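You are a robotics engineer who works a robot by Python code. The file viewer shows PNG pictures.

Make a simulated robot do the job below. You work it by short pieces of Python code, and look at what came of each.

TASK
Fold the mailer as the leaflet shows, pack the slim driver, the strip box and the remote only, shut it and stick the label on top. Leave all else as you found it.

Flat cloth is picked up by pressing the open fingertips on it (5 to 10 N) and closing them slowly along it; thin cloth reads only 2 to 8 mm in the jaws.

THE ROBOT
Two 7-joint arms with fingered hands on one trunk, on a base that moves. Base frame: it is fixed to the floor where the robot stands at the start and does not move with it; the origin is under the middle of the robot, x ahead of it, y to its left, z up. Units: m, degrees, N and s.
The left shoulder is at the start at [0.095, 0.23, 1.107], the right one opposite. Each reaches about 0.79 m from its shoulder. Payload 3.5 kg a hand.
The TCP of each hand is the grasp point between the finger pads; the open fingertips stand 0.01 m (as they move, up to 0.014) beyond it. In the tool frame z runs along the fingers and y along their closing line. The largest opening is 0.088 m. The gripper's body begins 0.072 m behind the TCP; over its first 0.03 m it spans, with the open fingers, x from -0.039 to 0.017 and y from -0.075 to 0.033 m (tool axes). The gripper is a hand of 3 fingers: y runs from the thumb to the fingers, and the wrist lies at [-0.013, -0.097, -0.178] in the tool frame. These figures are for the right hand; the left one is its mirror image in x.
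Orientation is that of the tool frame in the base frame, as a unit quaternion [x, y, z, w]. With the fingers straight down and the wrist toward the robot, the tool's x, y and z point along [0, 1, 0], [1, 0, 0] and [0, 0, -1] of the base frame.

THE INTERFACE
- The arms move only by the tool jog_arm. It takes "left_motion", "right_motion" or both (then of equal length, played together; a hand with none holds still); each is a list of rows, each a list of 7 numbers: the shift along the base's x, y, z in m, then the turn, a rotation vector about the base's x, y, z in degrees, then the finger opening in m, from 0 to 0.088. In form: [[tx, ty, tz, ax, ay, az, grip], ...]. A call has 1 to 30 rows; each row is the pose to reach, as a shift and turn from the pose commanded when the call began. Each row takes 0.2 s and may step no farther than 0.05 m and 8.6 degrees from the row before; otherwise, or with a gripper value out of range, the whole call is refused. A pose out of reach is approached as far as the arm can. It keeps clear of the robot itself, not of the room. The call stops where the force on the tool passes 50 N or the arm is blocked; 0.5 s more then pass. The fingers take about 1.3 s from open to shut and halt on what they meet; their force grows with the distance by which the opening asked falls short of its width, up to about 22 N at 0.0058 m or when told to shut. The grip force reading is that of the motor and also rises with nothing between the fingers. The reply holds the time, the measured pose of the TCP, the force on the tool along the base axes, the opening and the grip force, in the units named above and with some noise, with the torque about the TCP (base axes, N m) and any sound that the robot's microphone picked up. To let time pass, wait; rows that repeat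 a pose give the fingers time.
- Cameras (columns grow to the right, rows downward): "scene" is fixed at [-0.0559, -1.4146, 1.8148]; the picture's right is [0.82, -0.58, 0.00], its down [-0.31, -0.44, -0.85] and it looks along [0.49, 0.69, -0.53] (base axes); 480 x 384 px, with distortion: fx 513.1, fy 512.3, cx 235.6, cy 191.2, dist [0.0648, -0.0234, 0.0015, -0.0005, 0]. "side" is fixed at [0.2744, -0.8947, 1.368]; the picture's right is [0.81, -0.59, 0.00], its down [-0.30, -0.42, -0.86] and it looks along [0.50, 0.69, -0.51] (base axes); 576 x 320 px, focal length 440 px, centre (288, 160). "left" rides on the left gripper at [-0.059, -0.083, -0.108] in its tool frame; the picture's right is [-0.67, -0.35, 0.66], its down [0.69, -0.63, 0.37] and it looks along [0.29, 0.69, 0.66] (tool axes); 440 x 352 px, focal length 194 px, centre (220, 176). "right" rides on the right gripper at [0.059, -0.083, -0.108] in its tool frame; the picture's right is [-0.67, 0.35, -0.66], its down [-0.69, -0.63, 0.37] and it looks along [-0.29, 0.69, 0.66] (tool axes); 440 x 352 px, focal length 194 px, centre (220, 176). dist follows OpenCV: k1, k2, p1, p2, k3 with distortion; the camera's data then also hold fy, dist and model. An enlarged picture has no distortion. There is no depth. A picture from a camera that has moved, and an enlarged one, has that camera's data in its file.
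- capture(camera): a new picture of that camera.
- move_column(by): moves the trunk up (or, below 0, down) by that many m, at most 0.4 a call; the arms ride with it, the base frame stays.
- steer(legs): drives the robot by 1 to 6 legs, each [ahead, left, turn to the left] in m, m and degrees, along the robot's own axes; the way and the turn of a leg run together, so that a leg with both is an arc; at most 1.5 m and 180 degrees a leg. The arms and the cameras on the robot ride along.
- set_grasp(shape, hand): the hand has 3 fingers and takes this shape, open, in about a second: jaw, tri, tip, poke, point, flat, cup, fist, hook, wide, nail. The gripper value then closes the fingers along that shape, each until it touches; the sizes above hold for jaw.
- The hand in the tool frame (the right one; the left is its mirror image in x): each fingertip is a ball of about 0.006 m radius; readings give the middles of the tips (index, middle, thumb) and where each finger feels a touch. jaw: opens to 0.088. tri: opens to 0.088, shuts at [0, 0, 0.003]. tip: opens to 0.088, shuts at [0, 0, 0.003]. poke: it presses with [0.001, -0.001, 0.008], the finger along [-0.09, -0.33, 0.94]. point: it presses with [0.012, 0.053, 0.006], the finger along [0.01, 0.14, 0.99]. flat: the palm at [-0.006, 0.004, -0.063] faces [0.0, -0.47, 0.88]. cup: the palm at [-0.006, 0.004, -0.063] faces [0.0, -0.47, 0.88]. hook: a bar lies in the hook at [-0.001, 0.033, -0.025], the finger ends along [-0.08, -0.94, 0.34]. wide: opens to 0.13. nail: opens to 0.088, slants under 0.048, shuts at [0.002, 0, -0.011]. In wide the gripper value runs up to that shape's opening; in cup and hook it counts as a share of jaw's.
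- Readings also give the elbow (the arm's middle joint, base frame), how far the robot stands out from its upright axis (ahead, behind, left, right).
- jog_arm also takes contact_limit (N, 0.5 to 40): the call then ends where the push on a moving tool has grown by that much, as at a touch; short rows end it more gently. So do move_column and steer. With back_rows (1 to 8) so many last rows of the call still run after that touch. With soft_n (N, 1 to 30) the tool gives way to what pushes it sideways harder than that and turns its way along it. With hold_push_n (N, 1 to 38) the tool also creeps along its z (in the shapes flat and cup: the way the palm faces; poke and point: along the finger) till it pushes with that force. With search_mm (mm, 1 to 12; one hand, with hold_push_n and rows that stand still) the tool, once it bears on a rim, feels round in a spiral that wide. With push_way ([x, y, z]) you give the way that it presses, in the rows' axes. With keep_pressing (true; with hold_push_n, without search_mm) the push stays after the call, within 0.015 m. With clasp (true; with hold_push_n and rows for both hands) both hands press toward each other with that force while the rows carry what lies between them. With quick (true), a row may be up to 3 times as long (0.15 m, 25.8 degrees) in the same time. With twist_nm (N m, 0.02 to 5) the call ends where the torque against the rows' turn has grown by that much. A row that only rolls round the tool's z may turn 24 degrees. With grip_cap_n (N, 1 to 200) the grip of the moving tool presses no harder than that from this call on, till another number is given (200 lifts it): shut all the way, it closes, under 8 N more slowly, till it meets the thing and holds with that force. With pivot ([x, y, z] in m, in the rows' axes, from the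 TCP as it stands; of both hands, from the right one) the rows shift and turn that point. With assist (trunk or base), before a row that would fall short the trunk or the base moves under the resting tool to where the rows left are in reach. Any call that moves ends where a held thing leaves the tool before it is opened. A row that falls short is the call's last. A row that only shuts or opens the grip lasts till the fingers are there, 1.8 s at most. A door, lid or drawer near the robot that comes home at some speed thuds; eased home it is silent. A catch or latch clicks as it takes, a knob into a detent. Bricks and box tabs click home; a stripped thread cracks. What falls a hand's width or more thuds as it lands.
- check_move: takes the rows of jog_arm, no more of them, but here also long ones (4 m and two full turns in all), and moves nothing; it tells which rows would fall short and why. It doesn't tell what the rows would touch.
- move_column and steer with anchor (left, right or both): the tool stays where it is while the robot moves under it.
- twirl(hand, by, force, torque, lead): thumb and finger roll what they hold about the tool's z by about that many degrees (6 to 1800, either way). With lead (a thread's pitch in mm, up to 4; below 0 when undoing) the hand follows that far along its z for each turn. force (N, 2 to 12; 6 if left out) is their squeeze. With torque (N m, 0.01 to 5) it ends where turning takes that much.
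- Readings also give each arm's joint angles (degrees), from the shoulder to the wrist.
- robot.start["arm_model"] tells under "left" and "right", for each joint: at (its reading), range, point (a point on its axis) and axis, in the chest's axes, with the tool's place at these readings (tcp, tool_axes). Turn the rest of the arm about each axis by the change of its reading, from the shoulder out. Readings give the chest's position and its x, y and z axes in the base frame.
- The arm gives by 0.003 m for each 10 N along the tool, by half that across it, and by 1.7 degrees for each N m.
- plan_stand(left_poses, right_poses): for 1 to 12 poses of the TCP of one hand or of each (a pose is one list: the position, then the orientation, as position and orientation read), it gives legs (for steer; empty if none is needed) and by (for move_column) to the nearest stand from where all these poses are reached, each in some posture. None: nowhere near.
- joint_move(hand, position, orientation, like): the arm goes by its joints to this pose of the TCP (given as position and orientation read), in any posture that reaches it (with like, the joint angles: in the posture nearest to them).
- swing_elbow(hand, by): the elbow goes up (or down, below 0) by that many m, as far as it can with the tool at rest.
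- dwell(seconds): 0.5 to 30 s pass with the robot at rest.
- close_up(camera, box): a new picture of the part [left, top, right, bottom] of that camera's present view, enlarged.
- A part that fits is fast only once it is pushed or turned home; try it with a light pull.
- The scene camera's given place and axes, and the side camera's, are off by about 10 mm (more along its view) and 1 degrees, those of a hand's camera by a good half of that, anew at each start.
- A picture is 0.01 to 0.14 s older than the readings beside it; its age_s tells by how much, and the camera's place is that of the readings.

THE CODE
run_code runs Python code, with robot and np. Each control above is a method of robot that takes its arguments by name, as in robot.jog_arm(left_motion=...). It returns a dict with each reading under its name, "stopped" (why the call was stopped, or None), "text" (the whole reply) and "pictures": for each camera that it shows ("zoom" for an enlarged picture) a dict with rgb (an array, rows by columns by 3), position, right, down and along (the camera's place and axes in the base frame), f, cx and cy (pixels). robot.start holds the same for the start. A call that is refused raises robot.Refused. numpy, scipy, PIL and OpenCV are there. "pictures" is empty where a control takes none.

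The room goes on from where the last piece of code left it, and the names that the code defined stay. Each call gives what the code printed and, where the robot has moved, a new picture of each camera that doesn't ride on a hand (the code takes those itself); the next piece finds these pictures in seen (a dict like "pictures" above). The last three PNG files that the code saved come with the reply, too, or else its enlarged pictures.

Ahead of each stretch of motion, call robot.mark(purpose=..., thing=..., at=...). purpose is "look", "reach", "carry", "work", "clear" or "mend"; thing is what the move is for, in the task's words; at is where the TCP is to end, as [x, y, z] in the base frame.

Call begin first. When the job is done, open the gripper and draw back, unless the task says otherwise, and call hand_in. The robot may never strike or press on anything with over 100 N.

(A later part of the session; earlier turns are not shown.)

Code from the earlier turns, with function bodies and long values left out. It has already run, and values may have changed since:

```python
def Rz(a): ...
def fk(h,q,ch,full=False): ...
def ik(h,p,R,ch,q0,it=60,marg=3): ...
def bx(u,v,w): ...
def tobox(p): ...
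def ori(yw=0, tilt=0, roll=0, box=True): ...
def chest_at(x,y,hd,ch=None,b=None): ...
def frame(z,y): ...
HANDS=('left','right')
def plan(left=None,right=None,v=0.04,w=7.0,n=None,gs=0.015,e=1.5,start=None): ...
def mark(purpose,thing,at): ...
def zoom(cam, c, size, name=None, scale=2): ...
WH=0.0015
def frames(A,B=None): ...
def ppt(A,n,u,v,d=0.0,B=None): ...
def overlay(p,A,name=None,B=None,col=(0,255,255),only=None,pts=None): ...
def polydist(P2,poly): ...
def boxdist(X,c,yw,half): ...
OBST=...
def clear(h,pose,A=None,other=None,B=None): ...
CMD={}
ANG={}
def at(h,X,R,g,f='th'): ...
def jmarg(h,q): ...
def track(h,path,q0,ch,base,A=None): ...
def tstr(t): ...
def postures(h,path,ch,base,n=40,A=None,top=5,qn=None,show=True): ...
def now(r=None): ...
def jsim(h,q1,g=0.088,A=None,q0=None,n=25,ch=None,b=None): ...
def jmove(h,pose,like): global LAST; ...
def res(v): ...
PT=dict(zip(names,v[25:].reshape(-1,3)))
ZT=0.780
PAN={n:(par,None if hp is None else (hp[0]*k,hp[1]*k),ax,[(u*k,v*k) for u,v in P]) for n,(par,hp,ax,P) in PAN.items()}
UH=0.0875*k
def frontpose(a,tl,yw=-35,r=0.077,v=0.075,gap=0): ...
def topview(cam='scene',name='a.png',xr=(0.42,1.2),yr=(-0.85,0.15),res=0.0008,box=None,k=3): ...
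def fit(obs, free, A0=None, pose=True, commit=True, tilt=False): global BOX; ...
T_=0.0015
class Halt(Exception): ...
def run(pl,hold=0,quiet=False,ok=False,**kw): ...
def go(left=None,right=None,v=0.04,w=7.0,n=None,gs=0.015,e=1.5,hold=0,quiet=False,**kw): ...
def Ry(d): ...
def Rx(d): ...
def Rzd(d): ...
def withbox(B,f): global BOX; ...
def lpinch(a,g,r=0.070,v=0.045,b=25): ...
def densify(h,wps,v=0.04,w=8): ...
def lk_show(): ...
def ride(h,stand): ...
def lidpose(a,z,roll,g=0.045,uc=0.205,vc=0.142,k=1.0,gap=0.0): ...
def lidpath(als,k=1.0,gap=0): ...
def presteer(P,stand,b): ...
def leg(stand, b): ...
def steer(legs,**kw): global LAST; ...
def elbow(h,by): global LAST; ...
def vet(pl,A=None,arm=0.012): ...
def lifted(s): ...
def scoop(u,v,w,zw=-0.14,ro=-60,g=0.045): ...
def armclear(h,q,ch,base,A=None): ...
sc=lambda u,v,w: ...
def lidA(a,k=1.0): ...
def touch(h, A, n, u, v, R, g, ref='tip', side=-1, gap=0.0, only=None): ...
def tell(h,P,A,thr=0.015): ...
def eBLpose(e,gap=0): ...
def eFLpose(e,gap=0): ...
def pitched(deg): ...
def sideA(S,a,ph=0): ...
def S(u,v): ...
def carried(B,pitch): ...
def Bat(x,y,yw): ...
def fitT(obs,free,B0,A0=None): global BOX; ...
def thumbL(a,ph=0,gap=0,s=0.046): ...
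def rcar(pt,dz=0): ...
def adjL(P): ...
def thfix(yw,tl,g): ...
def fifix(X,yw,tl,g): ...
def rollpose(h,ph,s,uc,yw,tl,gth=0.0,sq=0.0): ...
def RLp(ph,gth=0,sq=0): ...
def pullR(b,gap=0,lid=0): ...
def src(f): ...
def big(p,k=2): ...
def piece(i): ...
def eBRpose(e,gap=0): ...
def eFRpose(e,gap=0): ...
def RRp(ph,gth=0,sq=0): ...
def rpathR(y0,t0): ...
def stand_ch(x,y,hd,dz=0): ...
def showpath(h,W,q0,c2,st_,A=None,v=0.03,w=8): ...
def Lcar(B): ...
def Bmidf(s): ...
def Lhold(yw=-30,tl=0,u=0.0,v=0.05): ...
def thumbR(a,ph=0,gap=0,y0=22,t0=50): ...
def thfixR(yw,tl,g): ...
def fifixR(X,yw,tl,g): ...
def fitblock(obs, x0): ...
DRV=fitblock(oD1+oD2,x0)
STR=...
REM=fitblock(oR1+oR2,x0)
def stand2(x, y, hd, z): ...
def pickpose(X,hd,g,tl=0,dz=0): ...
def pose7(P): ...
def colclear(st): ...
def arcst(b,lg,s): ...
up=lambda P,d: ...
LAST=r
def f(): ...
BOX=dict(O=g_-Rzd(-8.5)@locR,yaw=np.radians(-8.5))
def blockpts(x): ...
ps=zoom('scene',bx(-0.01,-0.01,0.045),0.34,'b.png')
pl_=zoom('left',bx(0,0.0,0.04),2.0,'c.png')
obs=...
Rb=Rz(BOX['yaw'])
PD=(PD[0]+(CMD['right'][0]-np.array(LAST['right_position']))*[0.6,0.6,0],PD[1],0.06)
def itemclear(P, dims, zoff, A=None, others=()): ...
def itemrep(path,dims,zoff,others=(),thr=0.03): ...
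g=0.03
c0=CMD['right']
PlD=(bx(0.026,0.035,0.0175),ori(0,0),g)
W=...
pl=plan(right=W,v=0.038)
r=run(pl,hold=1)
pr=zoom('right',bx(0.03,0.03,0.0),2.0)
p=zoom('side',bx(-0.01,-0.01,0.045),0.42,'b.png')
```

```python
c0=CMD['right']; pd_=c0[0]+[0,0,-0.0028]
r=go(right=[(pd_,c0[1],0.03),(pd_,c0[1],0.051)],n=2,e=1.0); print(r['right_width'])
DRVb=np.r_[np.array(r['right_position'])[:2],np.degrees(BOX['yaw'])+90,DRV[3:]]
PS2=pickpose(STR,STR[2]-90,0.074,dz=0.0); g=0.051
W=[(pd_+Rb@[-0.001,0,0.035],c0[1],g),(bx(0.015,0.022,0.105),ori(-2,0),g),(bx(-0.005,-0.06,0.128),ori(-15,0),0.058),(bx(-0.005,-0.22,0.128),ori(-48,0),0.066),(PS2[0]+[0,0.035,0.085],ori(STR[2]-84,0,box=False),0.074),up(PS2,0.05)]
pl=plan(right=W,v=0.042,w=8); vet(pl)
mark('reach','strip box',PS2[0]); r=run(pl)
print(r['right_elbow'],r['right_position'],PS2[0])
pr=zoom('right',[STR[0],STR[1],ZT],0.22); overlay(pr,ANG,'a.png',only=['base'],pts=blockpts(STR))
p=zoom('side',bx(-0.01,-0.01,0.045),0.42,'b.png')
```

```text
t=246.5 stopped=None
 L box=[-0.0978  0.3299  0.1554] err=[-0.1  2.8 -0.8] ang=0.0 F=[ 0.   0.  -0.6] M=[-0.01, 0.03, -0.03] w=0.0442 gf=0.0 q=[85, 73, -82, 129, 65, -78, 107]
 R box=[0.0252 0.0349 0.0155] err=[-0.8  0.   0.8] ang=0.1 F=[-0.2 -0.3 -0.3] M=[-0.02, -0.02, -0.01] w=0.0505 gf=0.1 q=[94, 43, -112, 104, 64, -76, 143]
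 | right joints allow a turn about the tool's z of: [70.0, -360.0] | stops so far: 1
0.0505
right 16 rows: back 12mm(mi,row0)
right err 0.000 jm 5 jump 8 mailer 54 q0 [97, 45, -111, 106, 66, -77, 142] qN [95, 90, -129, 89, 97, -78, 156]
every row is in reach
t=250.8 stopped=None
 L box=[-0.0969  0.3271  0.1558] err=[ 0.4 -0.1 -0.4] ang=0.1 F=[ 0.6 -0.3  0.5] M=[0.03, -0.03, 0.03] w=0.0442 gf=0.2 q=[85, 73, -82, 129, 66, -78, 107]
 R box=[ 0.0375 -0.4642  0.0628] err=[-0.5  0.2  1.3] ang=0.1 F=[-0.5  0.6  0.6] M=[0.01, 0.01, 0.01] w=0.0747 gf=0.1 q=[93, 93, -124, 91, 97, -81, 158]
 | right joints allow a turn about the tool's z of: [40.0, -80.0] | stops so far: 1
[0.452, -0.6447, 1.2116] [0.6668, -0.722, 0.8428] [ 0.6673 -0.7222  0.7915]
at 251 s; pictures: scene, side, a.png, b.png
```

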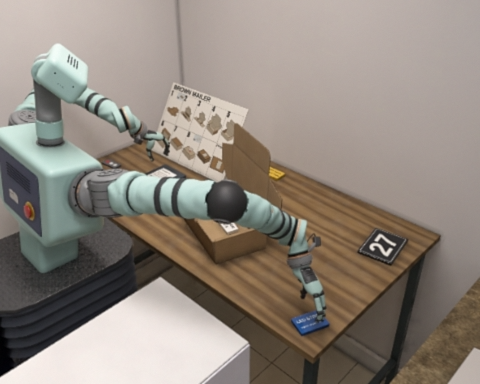

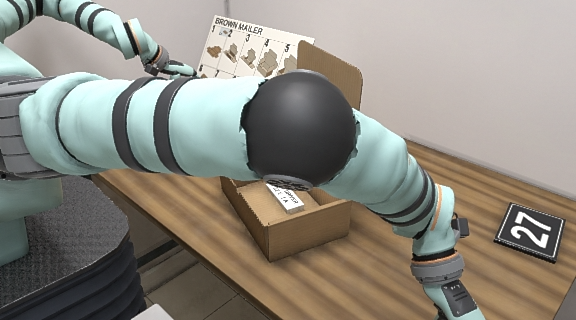

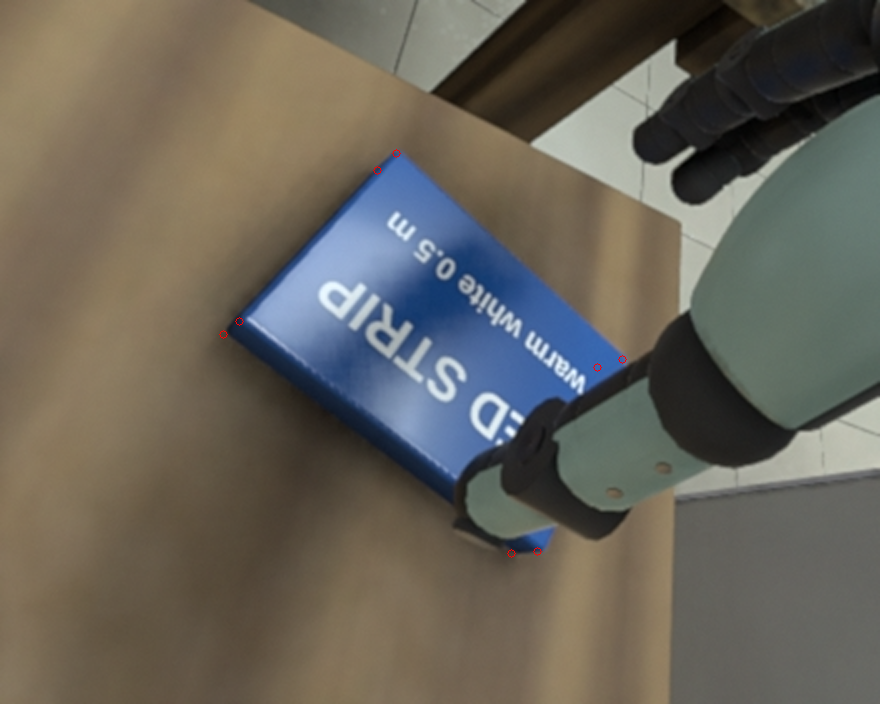

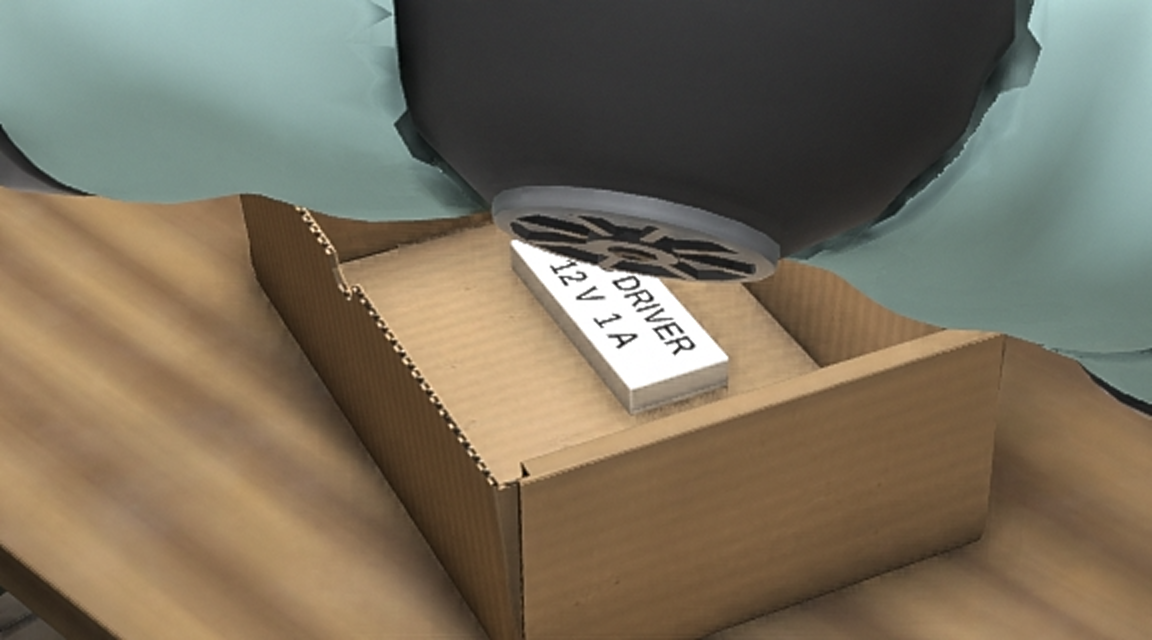

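```python
Pp=(PS2[0]+[0,0,-0.0018],PS2[1],0.072)
r=go(right=[Pp],v=0.018,quiet=True)
r=go(right=[(Pp[0],Pp[1],0.043)],n=1,grip_cap_n=12); zo=r['right_position'][2]-ZT; print(zo)
assert 0.045<r['right_width']<0.058 and r['right_gripper_force']>8
g=0.043; c0=CMD['right']
PlS=(bx(-0.029,-0.056,zo+0.0028),ori(0,0),g)
W=[(c0[0]+[0,0,0.02],c0[1],g),(c0[0]+[0,0.02,0.065],ori(-88,0),g),(bx(-0.01,-0.31,0.118),ori(-58,0),g),(bx(-0.025,-0.17,0.126),ori(-22,0),g),(bx(-0.027,-0.07,0.115),ori(-3,0),g),(bx(-0.029,-0.056,0.055),ori(0,0),g),PlS]
pl=plan(right=W,v=0.036,w=7.5); vet(pl); itemrep(pl['right'],STR[3:],zo,others=[DRVb])
mark('carry','strip box',PlS[0]); r=run(pl,hold=1)
print(r['right_elbow'])
pr=zoom('right',bx(0.03,0.03,0.0),2.0); overlay(pr,ANG,'a.png')
p=zoom('side',bx(-0.01,-0.01,0.045),0.42,'b.png')
```

```text
t=253.3 stopped=None
 L box=[-0.0969  0.3271  0.1558] err=[ 0.4 -0.1 -0.4] ang=0.1 F=[ 0.  -0.6 -0.1] M=[-0.03, 0.02, 0.02] w=0.0442 gf=0.0 q=[85, 73, -82, 129, 66, -78, 107]
 R box=[ 0.0373 -0.4638  0.0099] err=[-0.6  0.6  0.2] ang=0.1 F=[-0.3 -0.1  0. ] M=[0.0, 0.0, -0.04] w=0.051 gf=12.0 q=[84, 86, -124, 86, 94, -73, 159]
 | left_mean force: [-0.06, 0.01, 0.18] | right_mean force: [-0.14, -0.15, 0.34] | right_touch: [[0.0048, 0.0281, 0.0035], [-0.0085, 0.028, 0.0049], [0.0002, -0.0286, 0.0029]] | right joints allow a turn about the tool's z of: [50.0, -90.0] | stops so far: 1
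0.00990000000000002
right 18 rows: table 4mm(mi,row17), base 1mm(mi,row17), front 8mm(flange,row17)
right err 0.000 jm 6 jump 9 mailer 12 q0 [87, 88, -124, 87, 95, -75, 158] qN [89, 58, -114, 124, 53, -83, 151]
every row is in reach
item: {'base': (0, 17), 'front': (29, 17), 'eFR': (21, 13), 'oR': (19, 13), 'sR': (17, 13), 'iR': (17, 13), 'item0': (6, 17)}
t=258.0 stopped=None
 L box=[-0.0973  0.329   0.1554] err=[ 0.3  1.9 -0.8] ang=0.0 F=[0.3 1.  0.1] M=[0.02, 0.0, 0.01] w=0.0442 gf=0.1 q=[85, 73, -82, 129, 66, -78, 107]
 R box=[-0.0283 -0.0602  0.0141] err=[ 0.1 -4.3  1.4] ang=0.3 F=[ 0.4 -0.5  0.1] M=[-0.04, 0.01, 0.02] w=0.0501 gf=11.9 q=[89, 60, -114, 125, 52, -84, 151]
 | right_touch: [[0.0051, 0.028, 0.004], [-0.009, 0.0283, 0.0032], [-0.0007, -0.0269, 0.003]] | right joints allow a turn about the tool's z of: [20.0, -350.0] | stops so far: 1
[0.5718, -0.5345, 1.1572]
at 258 s; pictures: scene, side, a.png, b.png
```

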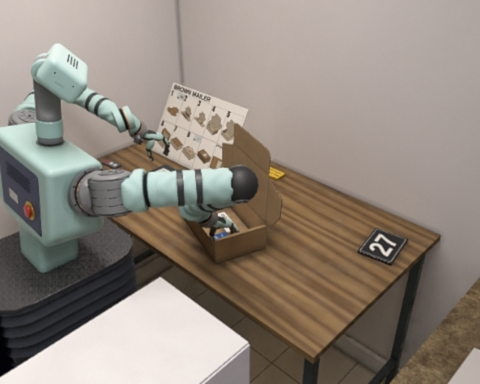

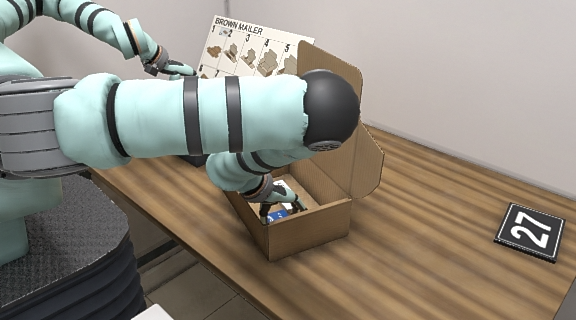

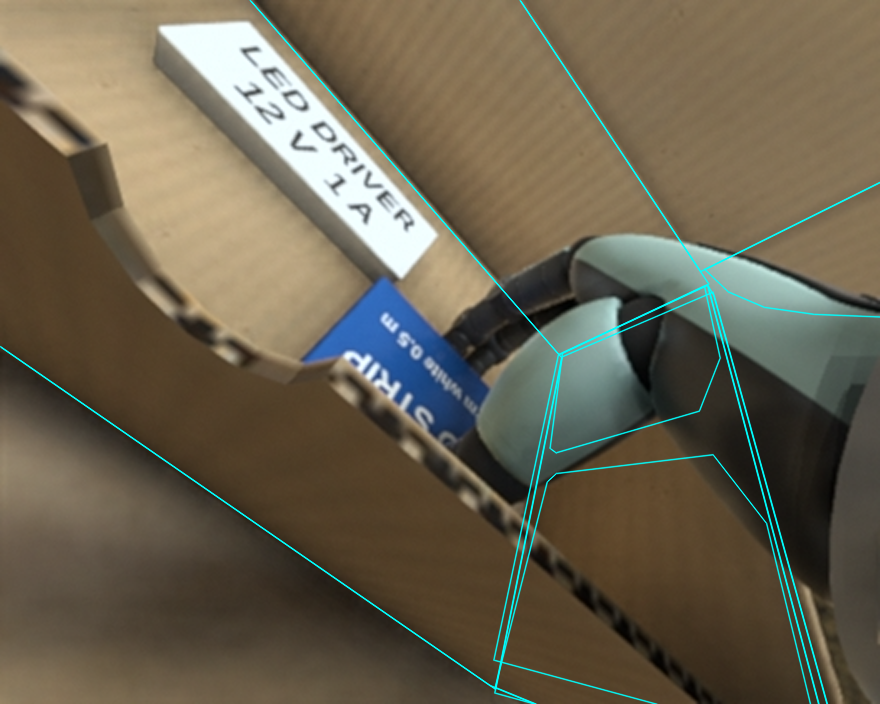

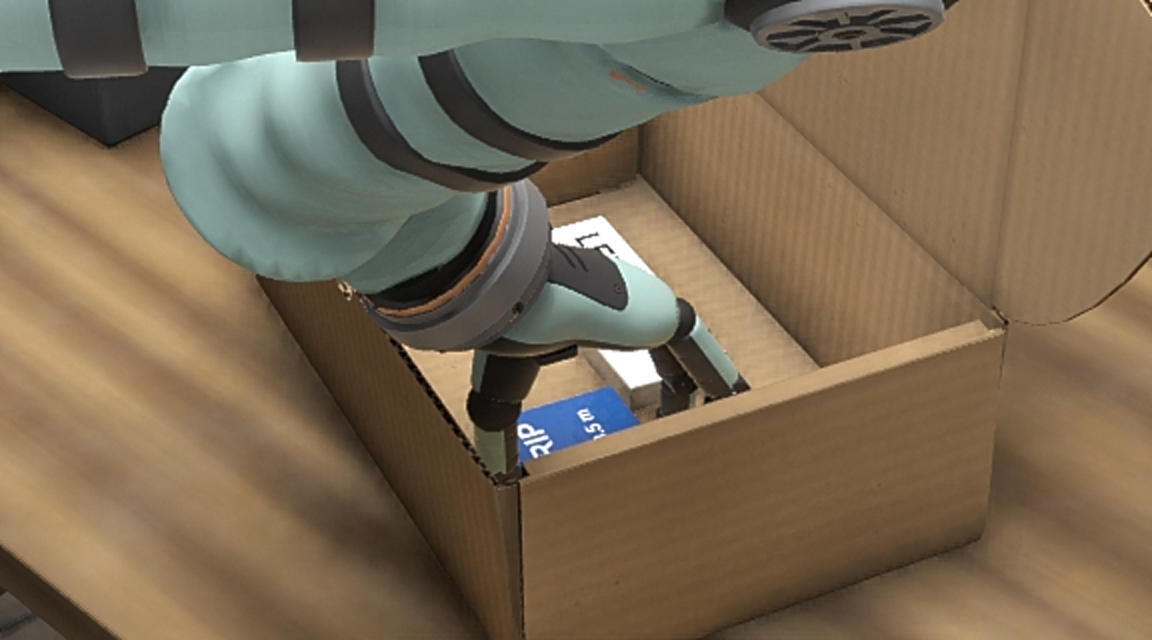

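```python
c0=CMD['right']; ps_=c0[0]+Rb@[0,0.004,-0.0012]
r=go(right=[(ps_,c0[1],0.043),(ps_,c0[1],0.066)],n=2,e=1.0)
STRb=np.r_[np.array(r['right_position'])[:2],np.degrees(BOX['yaw'])+90,STR[3:]]
W=[(ps_+[0,0,0.04],c0[1],0.066),(bx(-0.035,-0.055,0.135),ori(8,0),0.04)]
pl=plan(right=W,v=0.04); vet(pl)
mark('clear','strip box',W[-1][0]); r=run(pl)
ch,b=now()
PRm=pickpose(REM,REM[2]-90,0.05,dz=-0.002)
t=track('left',densify('left',[tuple(CMD['left']),up(PRm,0.08),PRm],0.04),LAST['left_joint angles'],ch,b); print('as is',tstr(t))
o=postures('left',[PRm,up(PRm,0.08)],ch,b,n=60,top=10)
p=zoom('side',bx(-0.01,-0.01,0.045),0.42,'b.png')
```

```text
t=259.3 stopped=None
 L box=[-0.0972  0.3291  0.1553] err=[ 0.4  1.9 -0.9] ang=0.0 F=[-1.   0.1 -0.8] M=[0.0, 0.01, 0.0] w=0.0442 gf=0.0 q=[85, 73, -82, 129, 66, -78, 107]
 R box=[-0.0282 -0.0538  0.0128] err=[ 0.5 -1.9  1.3] ang=0.3 F=[-1.2 -0.8  0.5] M=[-0.01, 0.01, 0.0] w=0.0684 gf=0.1 q=[89, 59, -113, 124, 53, -84, 151]
 | right joints allow a turn about the tool's z of: [20.0, -350.0] | stops so far: 1
right 4 rows: 
right err 0.000 jm 8 jump 7 mailer 33 q0 [91, 60, -113, 126, 56, -84, 149] qN [105, 73, -110, 136, 67, -80, 133]
every row is in reach
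t=260.6 stopped=None
 L box=[-0.0971  0.3292  0.1552] err=[ 0.5  2.  -1. ] ang=0.0 F=[-0.3  1.   0.2] M=[0.0, 0.01, -0.03] w=0.0442 gf=0.0 q=[85, 73, -82, 129, 66, -78, 107]
 R box=[-0.0359 -0.0551  0.1357] err=[-0.9  0.1  0.7] ang=0.2 F=[-0.2 -0.8 -0.1] M=[0.01, -0.01, 0.01] w=0.0423 gf=5.2 q=[105, 73, -110, 137, 68, -82, 134]
 | right joints allow a turn about the tool's z of: [30.0, -50.0] | stops so far: 1
as is err 0.000 jm 15 jump 10 wallL -29 q0 [85, 72, -82, 128, 66, -79, 107] qN [58, 93, -90, 98, 47, -23, 77]
   41 err 0.000 jm 39 jump 20 table 47 wallL 22 q0 [22, 16, 42, 97, 51, -101, 7] qN [28, 19, 44, 104, 60, -121, 19] elbow [0.31 0.19 0.86]
   38 err 0.000 jm 26 jump 20 table 44 wallL 22 chest 76 column 51 q0 [37, 3, 63, 98, 39, -107, -11] qN [46, 6, 65, 105, 42, -127, -2] elbow [0.38 0.13 0.88]
   34 err 0.000 jm 22 jump 16 table 75 wallL 22 chest 74 column 75 q0 [52, -1, 82, 98, 26, -106, -28] qN [61, 1, 83, 106, 25, -122, -22] elbow [0.44 0.1  0.92]
   34 err 0.000 jm 22 jump 15 wallL 22 q0 [66, -1, 100, 98, 130, 102, 72] qN [71, 1, 93, 106, 116, 116, 68] elbow [0.49 0.09 0.97]
   34 err 0.000 jm 22 jump 19 table 69 wallL 22 chest 73 column 69 q0 [50, -1, 80, 98, 140, 107, 86] qN [52, 3, 72, 105, 128, 126, 82] elbow [0.43 0.1  0.91]
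   27 err 0.000 jm 41 jump 11 wallL -4 q0 [6, 50, 9, 96, 64, -73, 31] qN [7, 58, 14, 103, 75, -85, 39] elbow [0.22 0.32 0.94]
   21 err 0.000 jm 9 jump 18 table 45 wallL 22 chest 79 column 55 q0 [33, 6, 57, 98, 155, 106, 106] qN [34, 14, 51, 105, 148, 124, 106] elbow [0.36 0.14 0.87]
   21 err 0.000 jm 9 jump 10 wallL 22 q0 [95, 16, 138, 97, -18, -78, -88] qN [105, 17, 133, 105, -26, -82, -83] elbow [0.54 0.13 1.12]
   10 err 0.000 jm 39 jump 19 wallL -32 q0 [46, 93, -74, 98, 53, -26, 70] qN [55, 103, -76, 105, 71, -31, 58] elbow [0.28 0.38 1.15]
   9 err 0.000 jm 39 jump 24 wallL -27 q0 [64, 93, -97, 98, 44, -21, 81] qN [79, 103, -103, 105, 68, -28, 61] elbow [0.29 0.38 1.17]
at 261 s; pictures: scene, side, b.png
```

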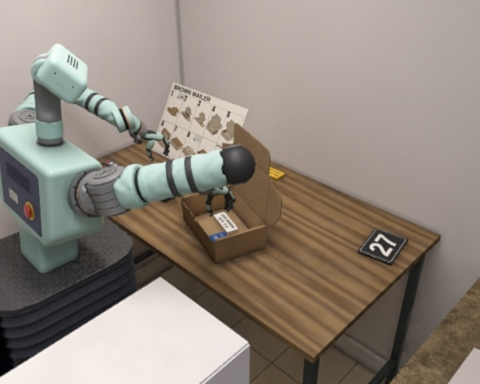

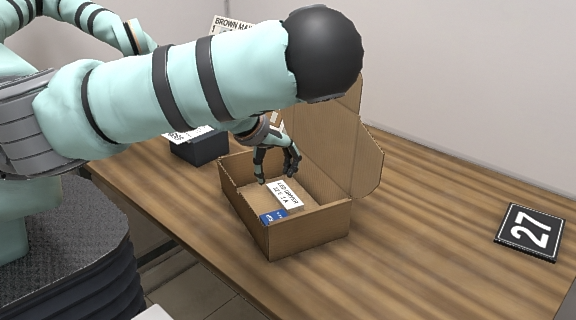

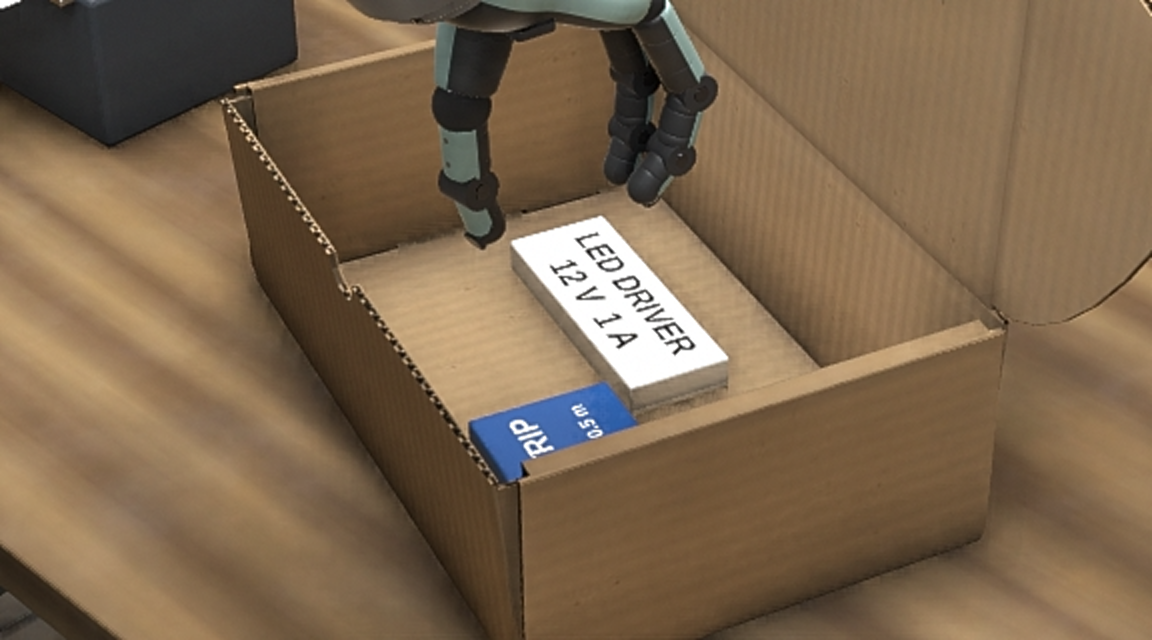

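```python
def flappose(h,f,gap=0,lid=0,back=None,hh=0.243,d=0.054):
    sg=1 if h=='left' else -1; n='dL' if sg>0 else 'dR'; s=f/130
    R=frame([-0.10+0.35*s,-sg*(0.86-0.02*s),-0.48],[1,0,0]); A=dict(ANG,lid=lid,back=back or ANG['back']); A[n]=f
    return touch(h,A,n,hh,sg*(0.1219+d),R,0.05,'fi',gap=gap),A
def tuckpinch(t,v=-0.05,sl=17,dep=0.052,lid=0,g=0.006):
    # deep pinch on the tuck: thumb tip on its inner face, its edge against the finger roots
    A=dict(ANG,lid=lid,tuck=t); tl=t+lid+ANG['back']-90+sl
    X=ppt(A,'tuck',0.4249-dep,v,0.0078); return at('right',X,ori(0,tl),g,'th'),A
def tuckpress(t,v=-0.05,r_=0.06,lid=0,tl=55,g=0.075,gap=0):
    A=dict(ANG,lid=lid,tuck=t); return touch('right',A,'tuck',0.3443+r_,v,ori(0,tl),g,'fi',gap=gap),A
def lidpress(l,r_=0.06,v=0.098,gap=0,t=75):
    s=l/90; A=dict(ANG,lid=l,tuck=t,dL=92,dR=92); R=frame([-0.25+0.3*s,-0.8+0.15*s,-0.55-0.2*s],[1,0,0])
    return touch('left',A,'lid',0.1751+r_,v,R,0.012,'tip',gap=gap),A
def holdpose(h,v,g=0.0): return (ppt(ANG,'front',-UH-0.068,v),ori(0,3),g)
def tell2(h,P,A,other=None,thr=0.02):
    print('  ',np.round(tobox(P[0]),3),{k:(round(d*1000),str(n)) for k,(d,n) in clear(h,P,A,other).items() if d<(thr if k!='other' else 0.05)})
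print('left flap')
for f in (0,30,60,90,110,130): P,A=flappose('left',f); print(touch.last,end=''); tell2('left',P,A,holdpose('right',-0.06))
ANG0=dict(ANG); ANG.update(dL=92,dR=92)
print('tuck pinch')
for t,sl in ((0,0),(0,17),(25,17),(50,17),(70,17)): P,A=tuckpinch(t,sl=sl); tell2('right',P,A,holdpose('left',0.08))
print('tuck press')
for t in (35,60,90,112): P,A=tuckpress(t); print(touch.last,end=''); tell2('right',P,A,holdpose('left',0.08))
print('lid press')
for l in (0,30,60,90): P,A=lidpress(l); print(touch.last,end=''); tell2('left',P,A)
ANG.update(dL=0,dR=0)
```

```text
left flap
('ix', array([0.249, 0.173]), np.float64(0.0081))   [0.073 0.18  0.161] {'dL': (0, 'ix')}
('ix', array([0.249, 0.173]), np.float64(0.0096))   [0.046 0.175 0.162] {'dL': (0, 'ix')}
('ix', array([0.249, 0.175]), np.float64(0.0106))   [0.023 0.158 0.162] {'dL': (0, 'ix')}
('ix', array([0.249, 0.177]), np.float64(0.0107))   [0.011 0.13  0.161] {'dL': (0, 'ix')}
('ix', array([0.249, 0.178]), np.float64(0.0103))   [0.011 0.109 0.16 ] {'dL': (0, 'ix')}
('ix', array([0.249, 0.179]), np.float64(0.0096))   [0.018 0.089 0.159] {'dL': (0, 'ix')}
tuck pinch
   [ 0.105 -0.05   0.29 ] {'tuck': (0, 'th')}
   [ 0.104 -0.05   0.292] {'tuck': (0, 'th')}
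   [ 0.089 -0.05   0.29 ] {'tuck': (0, 'th')}
   [ 0.077 -0.05   0.282] {'tuck': (0, 'th')}
   [ 0.07  -0.05   0.273] {'tuck': (0, 'th'), 'other': (34, 'wrist')}
tuck press
('ix', array([ 0.433, -0.041]), np.float64(0.024))   [ 0.063 -0.048  0.288] {'tuck': (0, 'ix')}
('ix', array([ 0.425, -0.042]), np.float64(0.0113))   [ 0.03  -0.048  0.267] {'tuck': (0, 'ix'), 'other': (37, 'cam')}
('ix', array([ 0.405, -0.043]), np.float64(0.0076))   [ 0.015 -0.048  0.235] {'tuck': (0, 'ix'), 'other': (26, 'cam')}
('mi', array([ 0.404, -0.057]), np.float64(0.0076))   [ 0.015 -0.048  0.212] {'tuck': (0, 'mi'), 'other': (17, 'cam')}
lid press
('th', array([0.251, 0.121]), np.float64(0.0257))   [0.122 0.1   0.15 ] {'lid': (0, 'th'), 'dL': (0, 'th')}
('th', array([0.254, 0.114]), np.float64(0.0189))   [0.082 0.1   0.153] {'lid': (0, 'th'), 'dL': (1, 'th')}
('th', array([0.246, 0.099]), np.float64(0.0143))   [0.05  0.1   0.136] {'lid': (0, 'th'), 'dL': (9, 'th')}
('mi', array([0.223, 0.105]), np.float64(0.0123))   [0.033 0.1   0.107] {'eBL': (18, 'mi'), 'lid': (0, 'mi'), 'dL': (9, 'mi'), 'oL': (18, 'mi'), 'sL': (13, 'mi'), 'iL': (13, 'mi')}
at 261 s; pictures: none, as the robot has not moved
```

```python
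print({k:np.round(PT[k],3).tolist() for k in PT if k.startswith('lab')})
labc=np.mean([PT['lab%d'%i] for i in (1,2,3,4)],0)
def labpick(tl=60,g=0.03): return (labc+Rzd(11.5)@[-0.0575+0.012,0,0],ori(11.5,tl,box=False),g)
def paths():
    PlR=(bx(-0.036,0.047,0.0125),ori(0,0),0.045)
    L1=[up(PRm,0.08),PRm,up(PRm,0.08),(np.array([0.6,0.1,0.93]),ori(5,0),0.04),up(PlR,0.115),PlR,up(PlR,0.12)]
    L2=[(bx(0.0,0.2,0.17),ori(-20,10),0.05),(bx(0.07,0.25,0.19),flappose('left',0)[0][1],0.05)]+[flappose('left',f)[0] for f in (0,45,90,130,85)]+[up(holdpose('left',0.085),0.07),holdpose('left',0.085),up(holdpose('left',0.085),0.07)]
    L3=[(bx(0.05,0.2,0.17),lidpress(0)[0][1],0.012)]+[lidpress(l)[0] for l in (0,45,90)]+[up(labpick(),0.08),labpick(),up(labpick(),0.06),(bx(-0.04,0,0.13),ori(0,40),0.0)]
    R1=[up(holdpose('right',-0.06),0.07),holdpose('right',-0.06),up(holdpose('right',-0.06),0.07),(bx(0.07,-0.25,0.19),flappose('right',0)[0][1],0.05)]+[flappose('right',f)[0] for f in (0,45,90,130,85)]
    R2=[(bx(0.0,-0.12,0.30),ori(10,15),0.03),up(tuckpinch(0,sl=8,v=-0.06)[0],0.065)]+[tuckpinch(t,v=-0.06)[0] for t in (0,35,70)]+[tuckpress(t,v=-0.06,tl=tl)[0] for t,tl in((35,25),(75,40),(112,55))]+[(bx(-0.09,0.0,0.11),ori(10,45),0.01)]
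    return L1,L2,L3,R1,R2
L1,L2,L3,R1,R2=paths(); ch,b=now()
for st_ in [(0.12,-0.17,-8),(0.14,-0.19,-5),(0.11,-0.19,0),(0.15,-0.19,-12)]:
  for z in (1.14,):
    c2=chest_at(*st_,ch,b); print(st_,np.round(colclear(st_),3))
    for h,Ls in (('left',(L1,L2,L3)),('right',(R1,R2))):
        q=LAST[h+'_joint angles']; p_,R_=fk(h,q,c2); prev=(p_,R_,0.04)
        for W in Ls:
            t=track(h,densify(h,[prev]+W,0.05,12),q,c2,np.array(st_)); q=t['Q'][-1]; prev=W[-1]; print('   ',h,tstr(t))
```

```text
{'lab1': [0.582, 0.099, 0.857], 'lab2': [0.597, 0.027, 0.856], 'lab3': [0.709, 0.049, 0.855], 'lab4': [0.693, 0.122, 0.857]}
(0.12, -0.17, -8) [0.121 0.369]
    left err 0.000 jm 10 jump 21 wallL 1 q0 [85, 73, -82, 129, 66, -78, 107] qN [92, 41, -84, 99, 76, -85, 111]
    left err 0.091 jm 3 jump 23  q0 [92, 41, -84, 99, 76, -85, 111] qN [125, 42, -144, 127, 161, 62, -33]
    left err 0.345 jm 3 jump 47 table -70 printer -31 leaflet 61 chest 26 column 17 q0 [125, 42, -144, 127, 161, 62, -33] qN [63, -20, 144, 5, 90, -89, -169]
    right err 0.000 jm 3 jump 41 cabinet 70 q0 [105, 73, -110, 137, 68, -82, 134] qN [78, 69, -90, 99, 134, 10, 19]
    right err 0.062 jm 3 jump 116 chest 62 q0 [78, 69, -90, 99, 134, 10, 19] qN [93, 29, -113, 116, 33, -121, 169]
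(0.14, -0.19, -5) [0.109 0.346]
    left err 0.000 jm 8 jump 20 wallL 9 q0 [85, 73, -82, 129, 66, -78, 107] qN [92, 41, -84, 103, 75, -86, 112]
    left err 0.085 jm 3 jump 22  q0 [92, 41, -84, 103, 75, -86, 112] qN [127, 40, -144, 130, 161, 64, -35]
    left err 0.085 jm 3 jump 30 table 34 column 47 q0 [127, 40, -144, 130, 161, 64, -35] qN [93, 27, -104, 110, 145, 115, -98]
    right err 0.000 jm 3 jump 44  q0 [105, 73, -110, 137, 68, -82, 134] qN [79, 74, -94, 108, 139, 19, 10]
    right err 0.097 jm 3 jump 143 chest 65 column 78 q0 [79, 74, -94, 108, 139, 19, 10] qN [86, 30, -108, 120, 37, -131, 169]
(0.11, -0.19, 0) [0.147 0.351]
    left err 0.000 jm 15 jump 8 wallL -0 q0 [85, 73, -82, 129, 66, -78, 107] qN [94, 32, -84, 90, 76, -79, 101]
    left err 0.205 jm 3 jump 16 printer 59 chest 47 q0 [94, 32, -84, 90, 76, -79, 101] qN [100, -9, -7, 5, 38, -98, 52]
    left err 0.200 jm 3 jump 27 table 34 chest -11 column -79 q0 [100, -9, -7, 5, 39, -98, 52] qN [24, -20, -25, 98, -27, -54, 40]
    right err 0.000 jm 3 jump 46 cabinet 77 q0 [105, 73, -110, 137, 68, -82, 134] qN [74, 78, -89, 106, 138, 16, 13]
    right err 0.102 jm 3 jump 145  q0 [74, 78, -89, 106, 138, 16, 13] qN [86, 35, -109, 119, 36, -128, 169]
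(0.15, -0.19, -12) [0.09  0.344]
    left err 0.208 jm 3 jump 78 wallL 20 q0 [85, 73, -82, 129, 66, -78, 107] qN [-63, 144, 64, 122, 63, -46, 112]
    left err 0.143 jm 3 jump 89  q0 [-63, 144, 64, 122, 63, -46, 112] qN [-63, 144, 45, 136, 161, 59, -55]
    left err 0.197 jm 3 jump 48  q0 [-63, 144, 45, 136, 161, 59, -55] qN [-63, 144, 55, 133, 161, 62, -65]
    right err 0.000 jm 7 jump 39 cabinet 75 q0 [105, 73, -110, 137, 68, -82, 134] qN [87, 65, -101, 104, 135, 19, 17]
    right err 0.059 jm 3 jump 115 chest 42 column 73 q0 [87, 65, -101, 104, 135, 19, 17] qN [92, 22, -111, 116, 37, -126, 169]
at 261 s; pictures: none, as the robot has not moved
```

```python
ST5=(0.13,-0.19,-8); c2=chest_at(*ST5,ch,b)
q=LAST['left_joint angles']; p_,R_=fk('left',q,c2); print('L1'); q=showpath('left',[(p_,R_,0.04)]+L1,q,c2,ST5)
print('L2'); qL2=showpath('left',[L1[-1]]+L2,q,c2,ST5)
q=LAST['right_joint angles']; p_,R_=fk('right',q,c2); print('R1'); q=showpath('right',[(p_,R_,0.04)]+R1,q,c2,ST5)
print('R2'); q=showpath('right',[R1[-1]]+R2,q,c2,ST5)
```

```text
L1
0 [-0.21   0.621  0.089] [59, 114, -95, 96, 89, -14, 39] err 0.000 jm 11 jump 11 wallL 15 el [0.28 0.32 1.23]
1 [-0.21   0.621  0.009] [42, 103, -87, 89, 42, -7, 83] err 0.000 jm 33 jump 20 wallL 15 el [0.32 0.33 1.18]
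2 [-0.21   0.621  0.089] [60, 114, -96, 96, 88, -14, 39] err 0.000 jm 33 jump 19 wallL 15 el [0.28 0.32 1.23]
3 [-0.159  0.337  0.15 ] [74, 106, -82, 135, 66, -55, 86] err 0.000 jm 9 jump 10 wallL 15 el [0.33 0.31 1.22]
4 [-0.036  0.047  0.127] [88, 44, -81, 104, 74, -88, 112] err 0.000 jm 9 jump 6 wallL 45 el [0.54 0.1  1.14]
5 [-0.036  0.047  0.012] [77, 37, -86, 95, 57, -79, 112] err 0.000 jm 40 jump 4  el [0.53 0.09 1.07]
6 [-0.036  0.047  0.132] [89, 44, -81, 105, 75, -89, 112] err 0.000 jm 39 jump 5  el [0.54 0.1  1.14]
L2
0 [0.   0.2  0.17] [79, 74, -75, 108, 69, -48, 61] err 0.000 jm 34 jump 12  el [0.46 0.24 1.16]
1 [0.07 0.25 0.19] [65, 60, -54, 56, 159, -58, 13] err 0.000 jm 5 jump 15  el [0.48 0.21 1.09]
2 [0.073 0.18  0.161] [65, 55, -58, 62, 152, -46, 13] err 0.000 jm 5 jump 4  el [0.49 0.19 1.07]
3 [0.034 0.168 0.162] [61, 65, -62, 85, 142, -22, 16] err 0.000 jm 12 jump 13  el [0.46 0.23 1.08]
4 [0.011 0.13  0.161] [76, 70, -88, 100, 132, 9, 20] err 0.000 jm 22 jump 15  el [0.47 0.23 1.13]
5 [0.018 0.089 0.159] [88, 63, -103, 103, 139, 30, 9] err 0.000 jm 25 jump 11  el [0.5  0.19 1.16]
6 [0.012 0.135 0.161] [74, 70, -85, 99, 126, 6, 26] err 0.000 jm 25 jump 11  el [0.47 0.23 1.13]
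7 [-0.093  0.085  0.139] [125, 45, -144, 131, 161, 67, -39] err 0.086 jm 3 jump 20  el [0.51 0.07 1.29]
8 [-0.093  0.085  0.069] [116, 38, -144, 124, 161, 68, -37] err 0.086 jm 3 jump 4  el [0.53 0.04 1.25]
9 [-0.093  0.085  0.139] [125, 45, -144, 131, 161, 67, -39] err 0.086 jm 3 jump 4  el [0.51 0.07 1.29]
R1
0 [-0.093 -0.06   0.139] [108, 43, -103, 118, 75, -84, 137] err 0.000 jm 7 jump 6  el [ 0.45 -0.55  1.23]
1 [-0.093 -0.06   0.069] [100, 38, -106, 114, 65, -83, 141] err 0.000 jm 26 jump 5  el [ 0.46 -0.54  1.18]
2 [-0.093 -0.06   0.139] [108, 43, -103, 118, 75, -84, 137] err 0.000 jm 26 jump 5  el [ 0.45 -0.55  1.23]
3 [ 0.07 -0.25  0.19] [65, 64, -59, 67, 159, -47, 12] err 0.000 jm 5 jump 35  el [ 0.35 -0.68  1.1 ]
4 [ 0.074 -0.18   0.161] [67, 58, -64, 70, 152, -35, 13] err 0.000 jm 5 jump 4  el [ 0.37 -0.66  1.08]
5 [ 0.034 -0.168  0.162] [67, 67, -72, 91, 141, -10, 16] err 0.000 jm 12 jump 12  el [ 0.34 -0.68  1.11]
6 [ 0.011 -0.13   0.161] [84, 68, -98, 104, 138, 19, 13] err 0.000 jm 23 jump 15  el [ 0.36 -0.67  1.16]
7 [ 0.018 -0.089  0.159] [90, 60, -105, 105, 144, 37, 3] err 0.000 jm 20 jump 9  el [ 0.4  -0.64  1.16]
8 [ 0.012 -0.135  0.161] [83, 68, -97, 103, 136, 17, 16] err 0.000 jm 20 jump 10  el [ 0.36 -0.67  1.15]
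R2
0 [-0.   -0.12  0.3 ] [143, 52, -144, 98, 161, -7, -1] err 0.084 jm 3 jump 14  el [ 0.36 -0.55  1.37]
1 [ 0.105 -0.06   0.356] [136, 29, -129, 59, 133, -55, 65] err 0.084 jm 3 jump 111  el [ 0.42 -0.44  1.34]
2 [ 0.104 -0.06   0.292] [140, 24, -144, 75, 107, -31, 90] err 0.000 jm 3 jump 12 chest 56 el [ 0.42 -0.42  1.35]
3 [ 0.084 -0.06   0.288] [134, 27, -138, 99, 46, -77, 169] err 0.000 jm 3 jump 25 chest 55 el [ 0.43 -0.43  1.32]
4 [ 0.07  -0.06   0.273] [95, 33, -108, 91, 12, -123, 169] err 0.000 jm 3 jump 13  el [ 0.47 -0.52  1.14]
5 [ 0.038 -0.058  0.298] [119, 47, -100, 103, 68, -80, 123] err 0.000 jm 3 jump 9  el [ 0.43 -0.54  1.28]
6 [ 0.012 -0.058  0.259] [113, 44, -105, 114, 51, -99, 149] err 0.000 jm 23 jump 13  el [ 0.44 -0.54  1.25]
7 [ 0.015 -0.058  0.212] [102, 36, -110, 110, 36, -117, 165] err 0.000 jm 7 jump 9  el [ 0.46 -0.53  1.18]
8 [-0.09 -0.    0.11] [91, 26, -111, 116, 36, -125, 169] err 0.000 jm 3 jump 2  el [ 0.47 -0.49  1.11]
at 261 s; pictures: none, as the robot has not moved
```

```python
def flappose(h,f,gap=0,lid=0,back=None,hh=None,d=0.051):
    sg=1 if h=='left' else -1; n='dL' if sg>0 else 'dR'; s=f/130; k=min(1,2.2*s)
    hh=hh or np.interp(f,[0,40,90],[0.222,0.224,0.234])
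    R=frame([-0.02+0.36*s,-sg*(0.80-0.17*k),-(0.58+0.17*k)],[1,0,0]); A=dict(ANG,lid=lid,back=back or ANG['back']); A[n]=f
    return touch(h,A,n,hh,sg*(0.1219+d),R,0.05,'fi',gap=gap),A
def tuckpinch(t,v=-0.06,sl=19,dep=0.048,lid=0,g=0.006,psi=18):
    A=dict(ANG,lid=lid,tuck=t); tl=t+lid+ANG['back']-90+sl
    X=ppt(A,'tuck',0.4249-dep,v,0.0078); return at('right',X,ori(0,tl)@Ry(psi),g,'th'),A
print(tobox(BOX['O']+tuckpinch(0)[0][1][:,2]))
for f in (0,20,45,70,90,110,130): P,A=flappose('left',f); print(touch.last,end=''); tell2('left',P,A,holdpose('right',-0.06))
L1,L2,L3,R1,R2=paths()
q=LAST['left_joint angles']; p_,R_=fk('left',q,c2); q=track('left',densify('left',[(p_,R_,0.04)]+L1),q,c2,np.array(ST5))['Q'][-1]
print('L2'); qL2=showpath('left',[L1[-1]]+L2,q,c2,ST5)
q=LAST['right_joint angles']; p_,R_=fk('right',q,c2); print('R1'); q=showpath('right',[(p_,R_,0.04)]+R1,q,c2,ST5)
print('R2'); q=showpath('right',[R1[-1]]+R2,q,c2,ST5)
```

```text
[ 0.2595  0.309  -0.915 ]
('ix', array([0.256, 0.204]), np.float64(0.0106))   [0.074 0.174 0.139] {'dL': (0, 'ix')}
('ix', array([0.228, 0.169]), np.float64(0.0095))   [0.055 0.173 0.14 ] {'dL': (0, 'ix')}
('ix', array([0.23, 0.17]), np.float64(0.0114))   [0.036 0.164 0.142] {'dL': (0, 'ix')}
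('ix', array([0.235, 0.172]), np.float64(0.0126))   [0.021 0.148 0.146] {'dL': (0, 'ix')}
('ix', array([0.239, 0.173]), np.float64(0.0127))   [0.014 0.13  0.149] {'dL': (0, 'ix')}
('ix', array([0.239, 0.175]), np.float64(0.0122))   [0.013 0.111 0.148] {'dL': (0, 'ix')}
('ix', array([0.239, 0.177]), np.float64(0.0111))   [0.019 0.091 0.146] {'dL': (0, 'ix')}
L2
0 [0.   0.2  0.17] [79, 74, -74, 108, 69, -48, 61] err 0.000 jm 34 jump 12  el [0.46 0.24 1.16]
1 [0.07 0.25 0.19] [65, 64, -56, 66, 147, -47, 17] err 0.000 jm 17 jump 14  el [0.47 0.22 1.1 ]
2 [0.074 0.174 0.139] [65, 57, -62, 69, 138, -34, 18] err 0.000 jm 17 jump 4  el [0.49 0.2  1.07]
3 [0.036 0.164 0.142] [103, 64, -122, 93, 110, 10, 47] err 0.000 jm 25 jump 34  el [0.5  0.18 1.21]
4 [0.014 0.13  0.149] [119, 53, -144, 105, 139, 36, 19] err 0.000 jm 3 jump 18  el [0.51 0.12 1.27]
5 [0.019 0.091 0.146] [119, 44, -144, 106, 148, 49, 9] err 0.000 jm 3 jump 7  el [0.52 0.07 1.27]
6 [0.015 0.135 0.148] [118, 55, -142, 104, 138, 33, 18] err 0.000 jm 3 jump 8  el [0.51 0.13 1.27]
7 [-0.093  0.085  0.139] [125, 45, -144, 131, 161, 67, -39] err 0.086 jm 3 jump 17  el [0.51 0.07 1.29]
8 [-0.093  0.085  0.069] [116, 38, -144, 124, 161, 68, -37] err 0.086 jm 3 jump 4  el [0.53 0.04 1.25]
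9 [-0.093  0.085  0.139] [125, 45, -144, 131, 161, 67, -39] err 0.086 jm 3 jump 4  el [0.51 0.07 1.29]
R1
0 [-0.093 -0.06   0.139] [108, 43, -103, 118, 75, -84, 137] err 0.000 jm 7 jump 6  el [ 0.45 -0.55  1.23]
1 [-0.093 -0.06   0.069] [100, 38, -106, 114, 65, -83, 141] err 0.000 jm 26 jump 5  el [ 0.46 -0.54  1.18]
2 [-0.093 -0.06   0.139] [108, 43, -103, 118, 75, -84, 137] err 0.000 jm 26 jump 5  el [ 0.45 -0.55  1.23]
3 [ 0.07 -0.25  0.19] [68, 69, -65, 75, 148, -35, 17] err 0.000 jm 16 jump 30  el [ 0.34 -0.69  1.12]
4 [ 0.075 -0.174  0.139] [70, 60, -73, 76, 139, -22, 19] err 0.000 jm 16 jump 4  el [ 0.37 -0.66  1.1 ]
5 [ 0.036 -0.164  0.142] [108, 60, -130, 97, 131, 18, 28] err 0.000 jm 17 jump 33  el [ 0.4  -0.62  1.23]
6 [ 0.014 -0.13   0.149] [120, 49, -144, 108, 147, 41, 13] err 0.000 jm 3 jump 13  el [ 0.42 -0.57  1.28]
7 [ 0.019 -0.091  0.146] [121, 40, -143, 107, 154, 54, 7] err 0.000 jm 3 jump 7  el [ 0.44 -0.52  1.27]
8 [ 0.015 -0.135  0.148] [120, 50, -143, 107, 146, 39, 14] err 0.000 jm 3 jump 7  el [ 0.42 -0.57  1.27]
R2
0 [-0.   -0.12  0.3 ] [143, 52, -144, 98, 161, -6, -1] err 0.084 jm 3 jump 21  el [ 0.36 -0.55  1.37]
1 [ 0.105 -0.061  0.36 ] [133, 40, -123, 67, 132, -41, 63] err 0.084 jm 3 jump 111  el [ 0.42 -0.49  1.33]
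2 [ 0.104 -0.061  0.297] [138, 34, -142, 82, 75, -15, 116] err 0.000 jm 3 jump 34  el [ 0.41 -0.47  1.35]
3 [ 0.082 -0.061  0.291] [115, 47, -115, 103, 16, -72, 162] err 0.000 jm 5 jump 16  el [ 0.43 -0.56  1.26]
4 [ 0.066 -0.061  0.274] [89, 42, -104, 93, -19, -101, 169] err 0.000 jm 3 jump 8  el [ 0.45 -0.57  1.13]
5 [ 0.038 -0.058  0.298] [114, 47, -94, 103, 68, -83, 121] err 0.000 jm 3 jump 12  el [ 0.43 -0.55  1.27]
6 [ 0.012 -0.058  0.259] [108, 45, -100, 114, 50, -101, 146] err 0.000 jm 26 jump 12  el [ 0.44 -0.55  1.23]
7 [ 0.015 -0.058  0.212] [98, 38, -105, 110, 33, -117, 160] err 0.000 jm 12 jump 8  el [ 0.46 -0.54  1.17]
8 [-0.09 -0.    0.11] [87, 27, -108, 116, 32, -124, 164] err 0.000 jm 8 jump 2  el [ 0.47 -0.5   1.09]
at 261 s; pictures: none, as the robot has not moved
```

```python
ANG.update(dL=92,dR=92)
for psi in (-20,0,18,32):
    q0,_,_=ik('right',*tuckpinch(0,psi=psi)[0][:2],c2,[115,47,-105,90,75,-50,110])
    W=[tuckpinch(t,psi=psi)[0] for t in (0,20,40,55,68)]
    t=track('right',densify('right',W,0.02,6),q0,c2,np.array(ST5),dict(ANG,tuck=60)); print(psi,tstr(t),fk('right',t['Q'][-1],c2,True)[2][3].round(2))
    for tt in (0,68): P,A=tuckpinch(tt,psi=psi); tell2('right',P,A,holdpose('left',0.085))
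ANG.update(dL=0,dR=0)
```

```text
-20 err 0.000 jm 3 jump 16 chest 61 mailer 48 q0 [125, 26, -113, 67, 93, -77, 95] qN [94, 23, -103, 81, 34, -144, 169] [ 0.48 -0.47  1.12]
   [ 0.104 -0.059  0.297] {'tuck': (0, 'th')}
   [ 0.067 -0.059  0.275] {'tuck': (0, 'th'), 'other': (6, 'wrist')}
0 err 0.000 jm 3 jump 12 mailer 52 q0 [122, 39, -108, 78, 85, -60, 98] qN [95, 33, -108, 92, 12, -124, 169] [ 0.47 -0.52  1.14]
   [ 0.104 -0.06   0.297] {'tuck': (0, 'th')}
   [ 0.067 -0.06   0.275] {'tuck': (0, 'th'), 'other': (44, 'wrist')}
18 err 0.000 jm 10 jump 14 mailer 38 q0 [116, 48, -103, 83, 76, -44, 100] qN [84, 43, -96, 94, -24, -94, 162] [ 0.44 -0.58  1.11]
   [ 0.104 -0.061  0.297] {'tuck': (0, 'th')}
   [ 0.067 -0.061  0.275] {'tuck': (0, 'th')}
32 err 0.000 jm 12 jump 16 cabinet 27 mailer 25 q0 [110, 53, -99, 85, 69, -29, 101] qN [64, 45, -68, 91, -61, -59, 160] [ 0.39 -0.61  1.03]
   [ 0.104 -0.062  0.296] {'tuck': (0, 'th')}
   [ 0.067 -0.062  0.275] {'dR': (19, 'palm'), 'tuck': (0, 'th')}
at 261 s; pictures: none, as the robot has not moved
```

```python
ST5=(0.135,-0.195,-9); ch,b=now(); lg=leg(ST5,b); worst=1; print(lg,colclear(ST5))
for s in np.linspace(0,1,6):
    st_=arcst(b,lg,s); c2=chest_at(*st_,ch,b)
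    for h in HANDS:
        q=LAST[h+'_joint angles']; p_,R_=fk(h,q,c2); o=armclear(h,q,c2,np.array(st_),ANG); o2=clear(h,(p_,R_,0.045),ANG)
        worst=min(worst,min(o.values()),min(d for d,n in o2.values()))
print(worst); assert worst>0.025
mark('reach','remote',PRm[0]); r=steer([lg])
ch,b=now(); cL=CMD['left']
PRm=pickpose(REM,REM[2]-90,0.052,dz=-0.002)
W=[(np.array([0.60,0.17,0.925]),ori(5,0,box=False),0.05),(PRm[0]+[0,-0.035,0.085],PRm[1],0.052),up(PRm,0.045)]
pl=plan(left=W,v=0.042); vet(pl)
```

```text
[-0.06251029293537971, -0.0303625616977517, -16.8] (np.float64(0.10925707469695682), np.float64(0.3419116782519219))
0.037787956736197795
t=262.4 stopped=None
 L box=[-0.0799  0.1521  0.1563] err=[ -10.7 -175.6    0.1] ang=17.3 F=[-0.8  0.   0. ] M=[0.02, 0.02, 0.01] w=0.0442 gf=0.1 q=[85, 73, -82, 129, 66, -78, 107]
 R box=[-0.1345 -0.2304  0.1347] err=[-126.2 -157.3   -0.3] ang=17.5 F=[0.  0.1 0.5] M=[0.01, -0.01, 0.0] w=0.0392 gf=0.0 q=[105, 73, -110, 137, 68, -82, 134]
 | stops so far: 1
  base [0.1358, -0.1954, -9.3] elbows [0.4849, 0.2188, 1.1781] [0.3398, -0.677, 1.2344] chest [0.1538, -0.1959, 1.1417] out [0.544, 0.249, 0.53, 0.518]
left 13 rows: 
left err 0.000 jm 7 jump 8 wallL 22 q0 [84, 76, -82, 131, 66, -77, 107] qN [59, 111, -103, 93, 69, -7, 56]
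every row is in reach
at 262 s; pictures: scene, side
```

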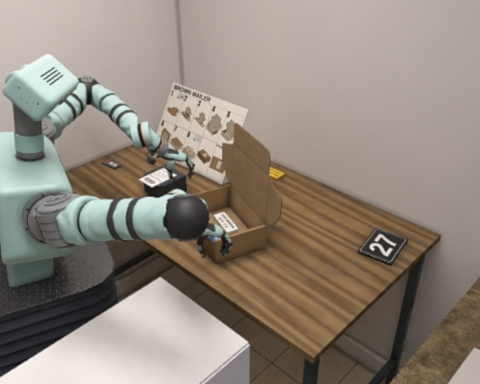

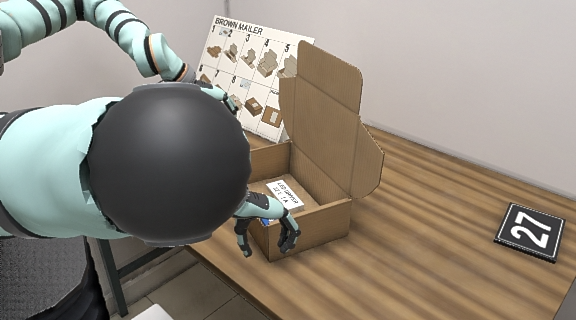

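```python
worst=[]
for P in pl['left'][4::2]:
    o=postures('left',[P],ch,b,n=25,show=False); worst.append(round(min(t['cl']['wallL'] for t in o)*1000))
print('worst wall clearance over all elbow places',worst); assert min(worst)>3
mark('reach','remote',PRm[0]); r=run(pl)
print(r['left_elbow'],r['left_position'],PRm[0])
pl_=zoom('left',[REM[0],REM[1],ZT],0.2); overlay(pl_,ANG,'a.png',only=['base'],pts=blockpts(REM))
ps=zoom('scene',[0.55,0.33,0.95],0.7,'b.png')
```

```text
worst wall clearance over all elbow places [35, 11, 4, 2, -4]
Traceback (most recent call last):
  File "code157", line 5, in <module>
    print('worst wall clearance over all elbow places',worst); assert min(worst)>3
                                                                      ^^^^^^^^^^^^
AssertionError
at 262 s; pictures: none, as the robot has not moved
```

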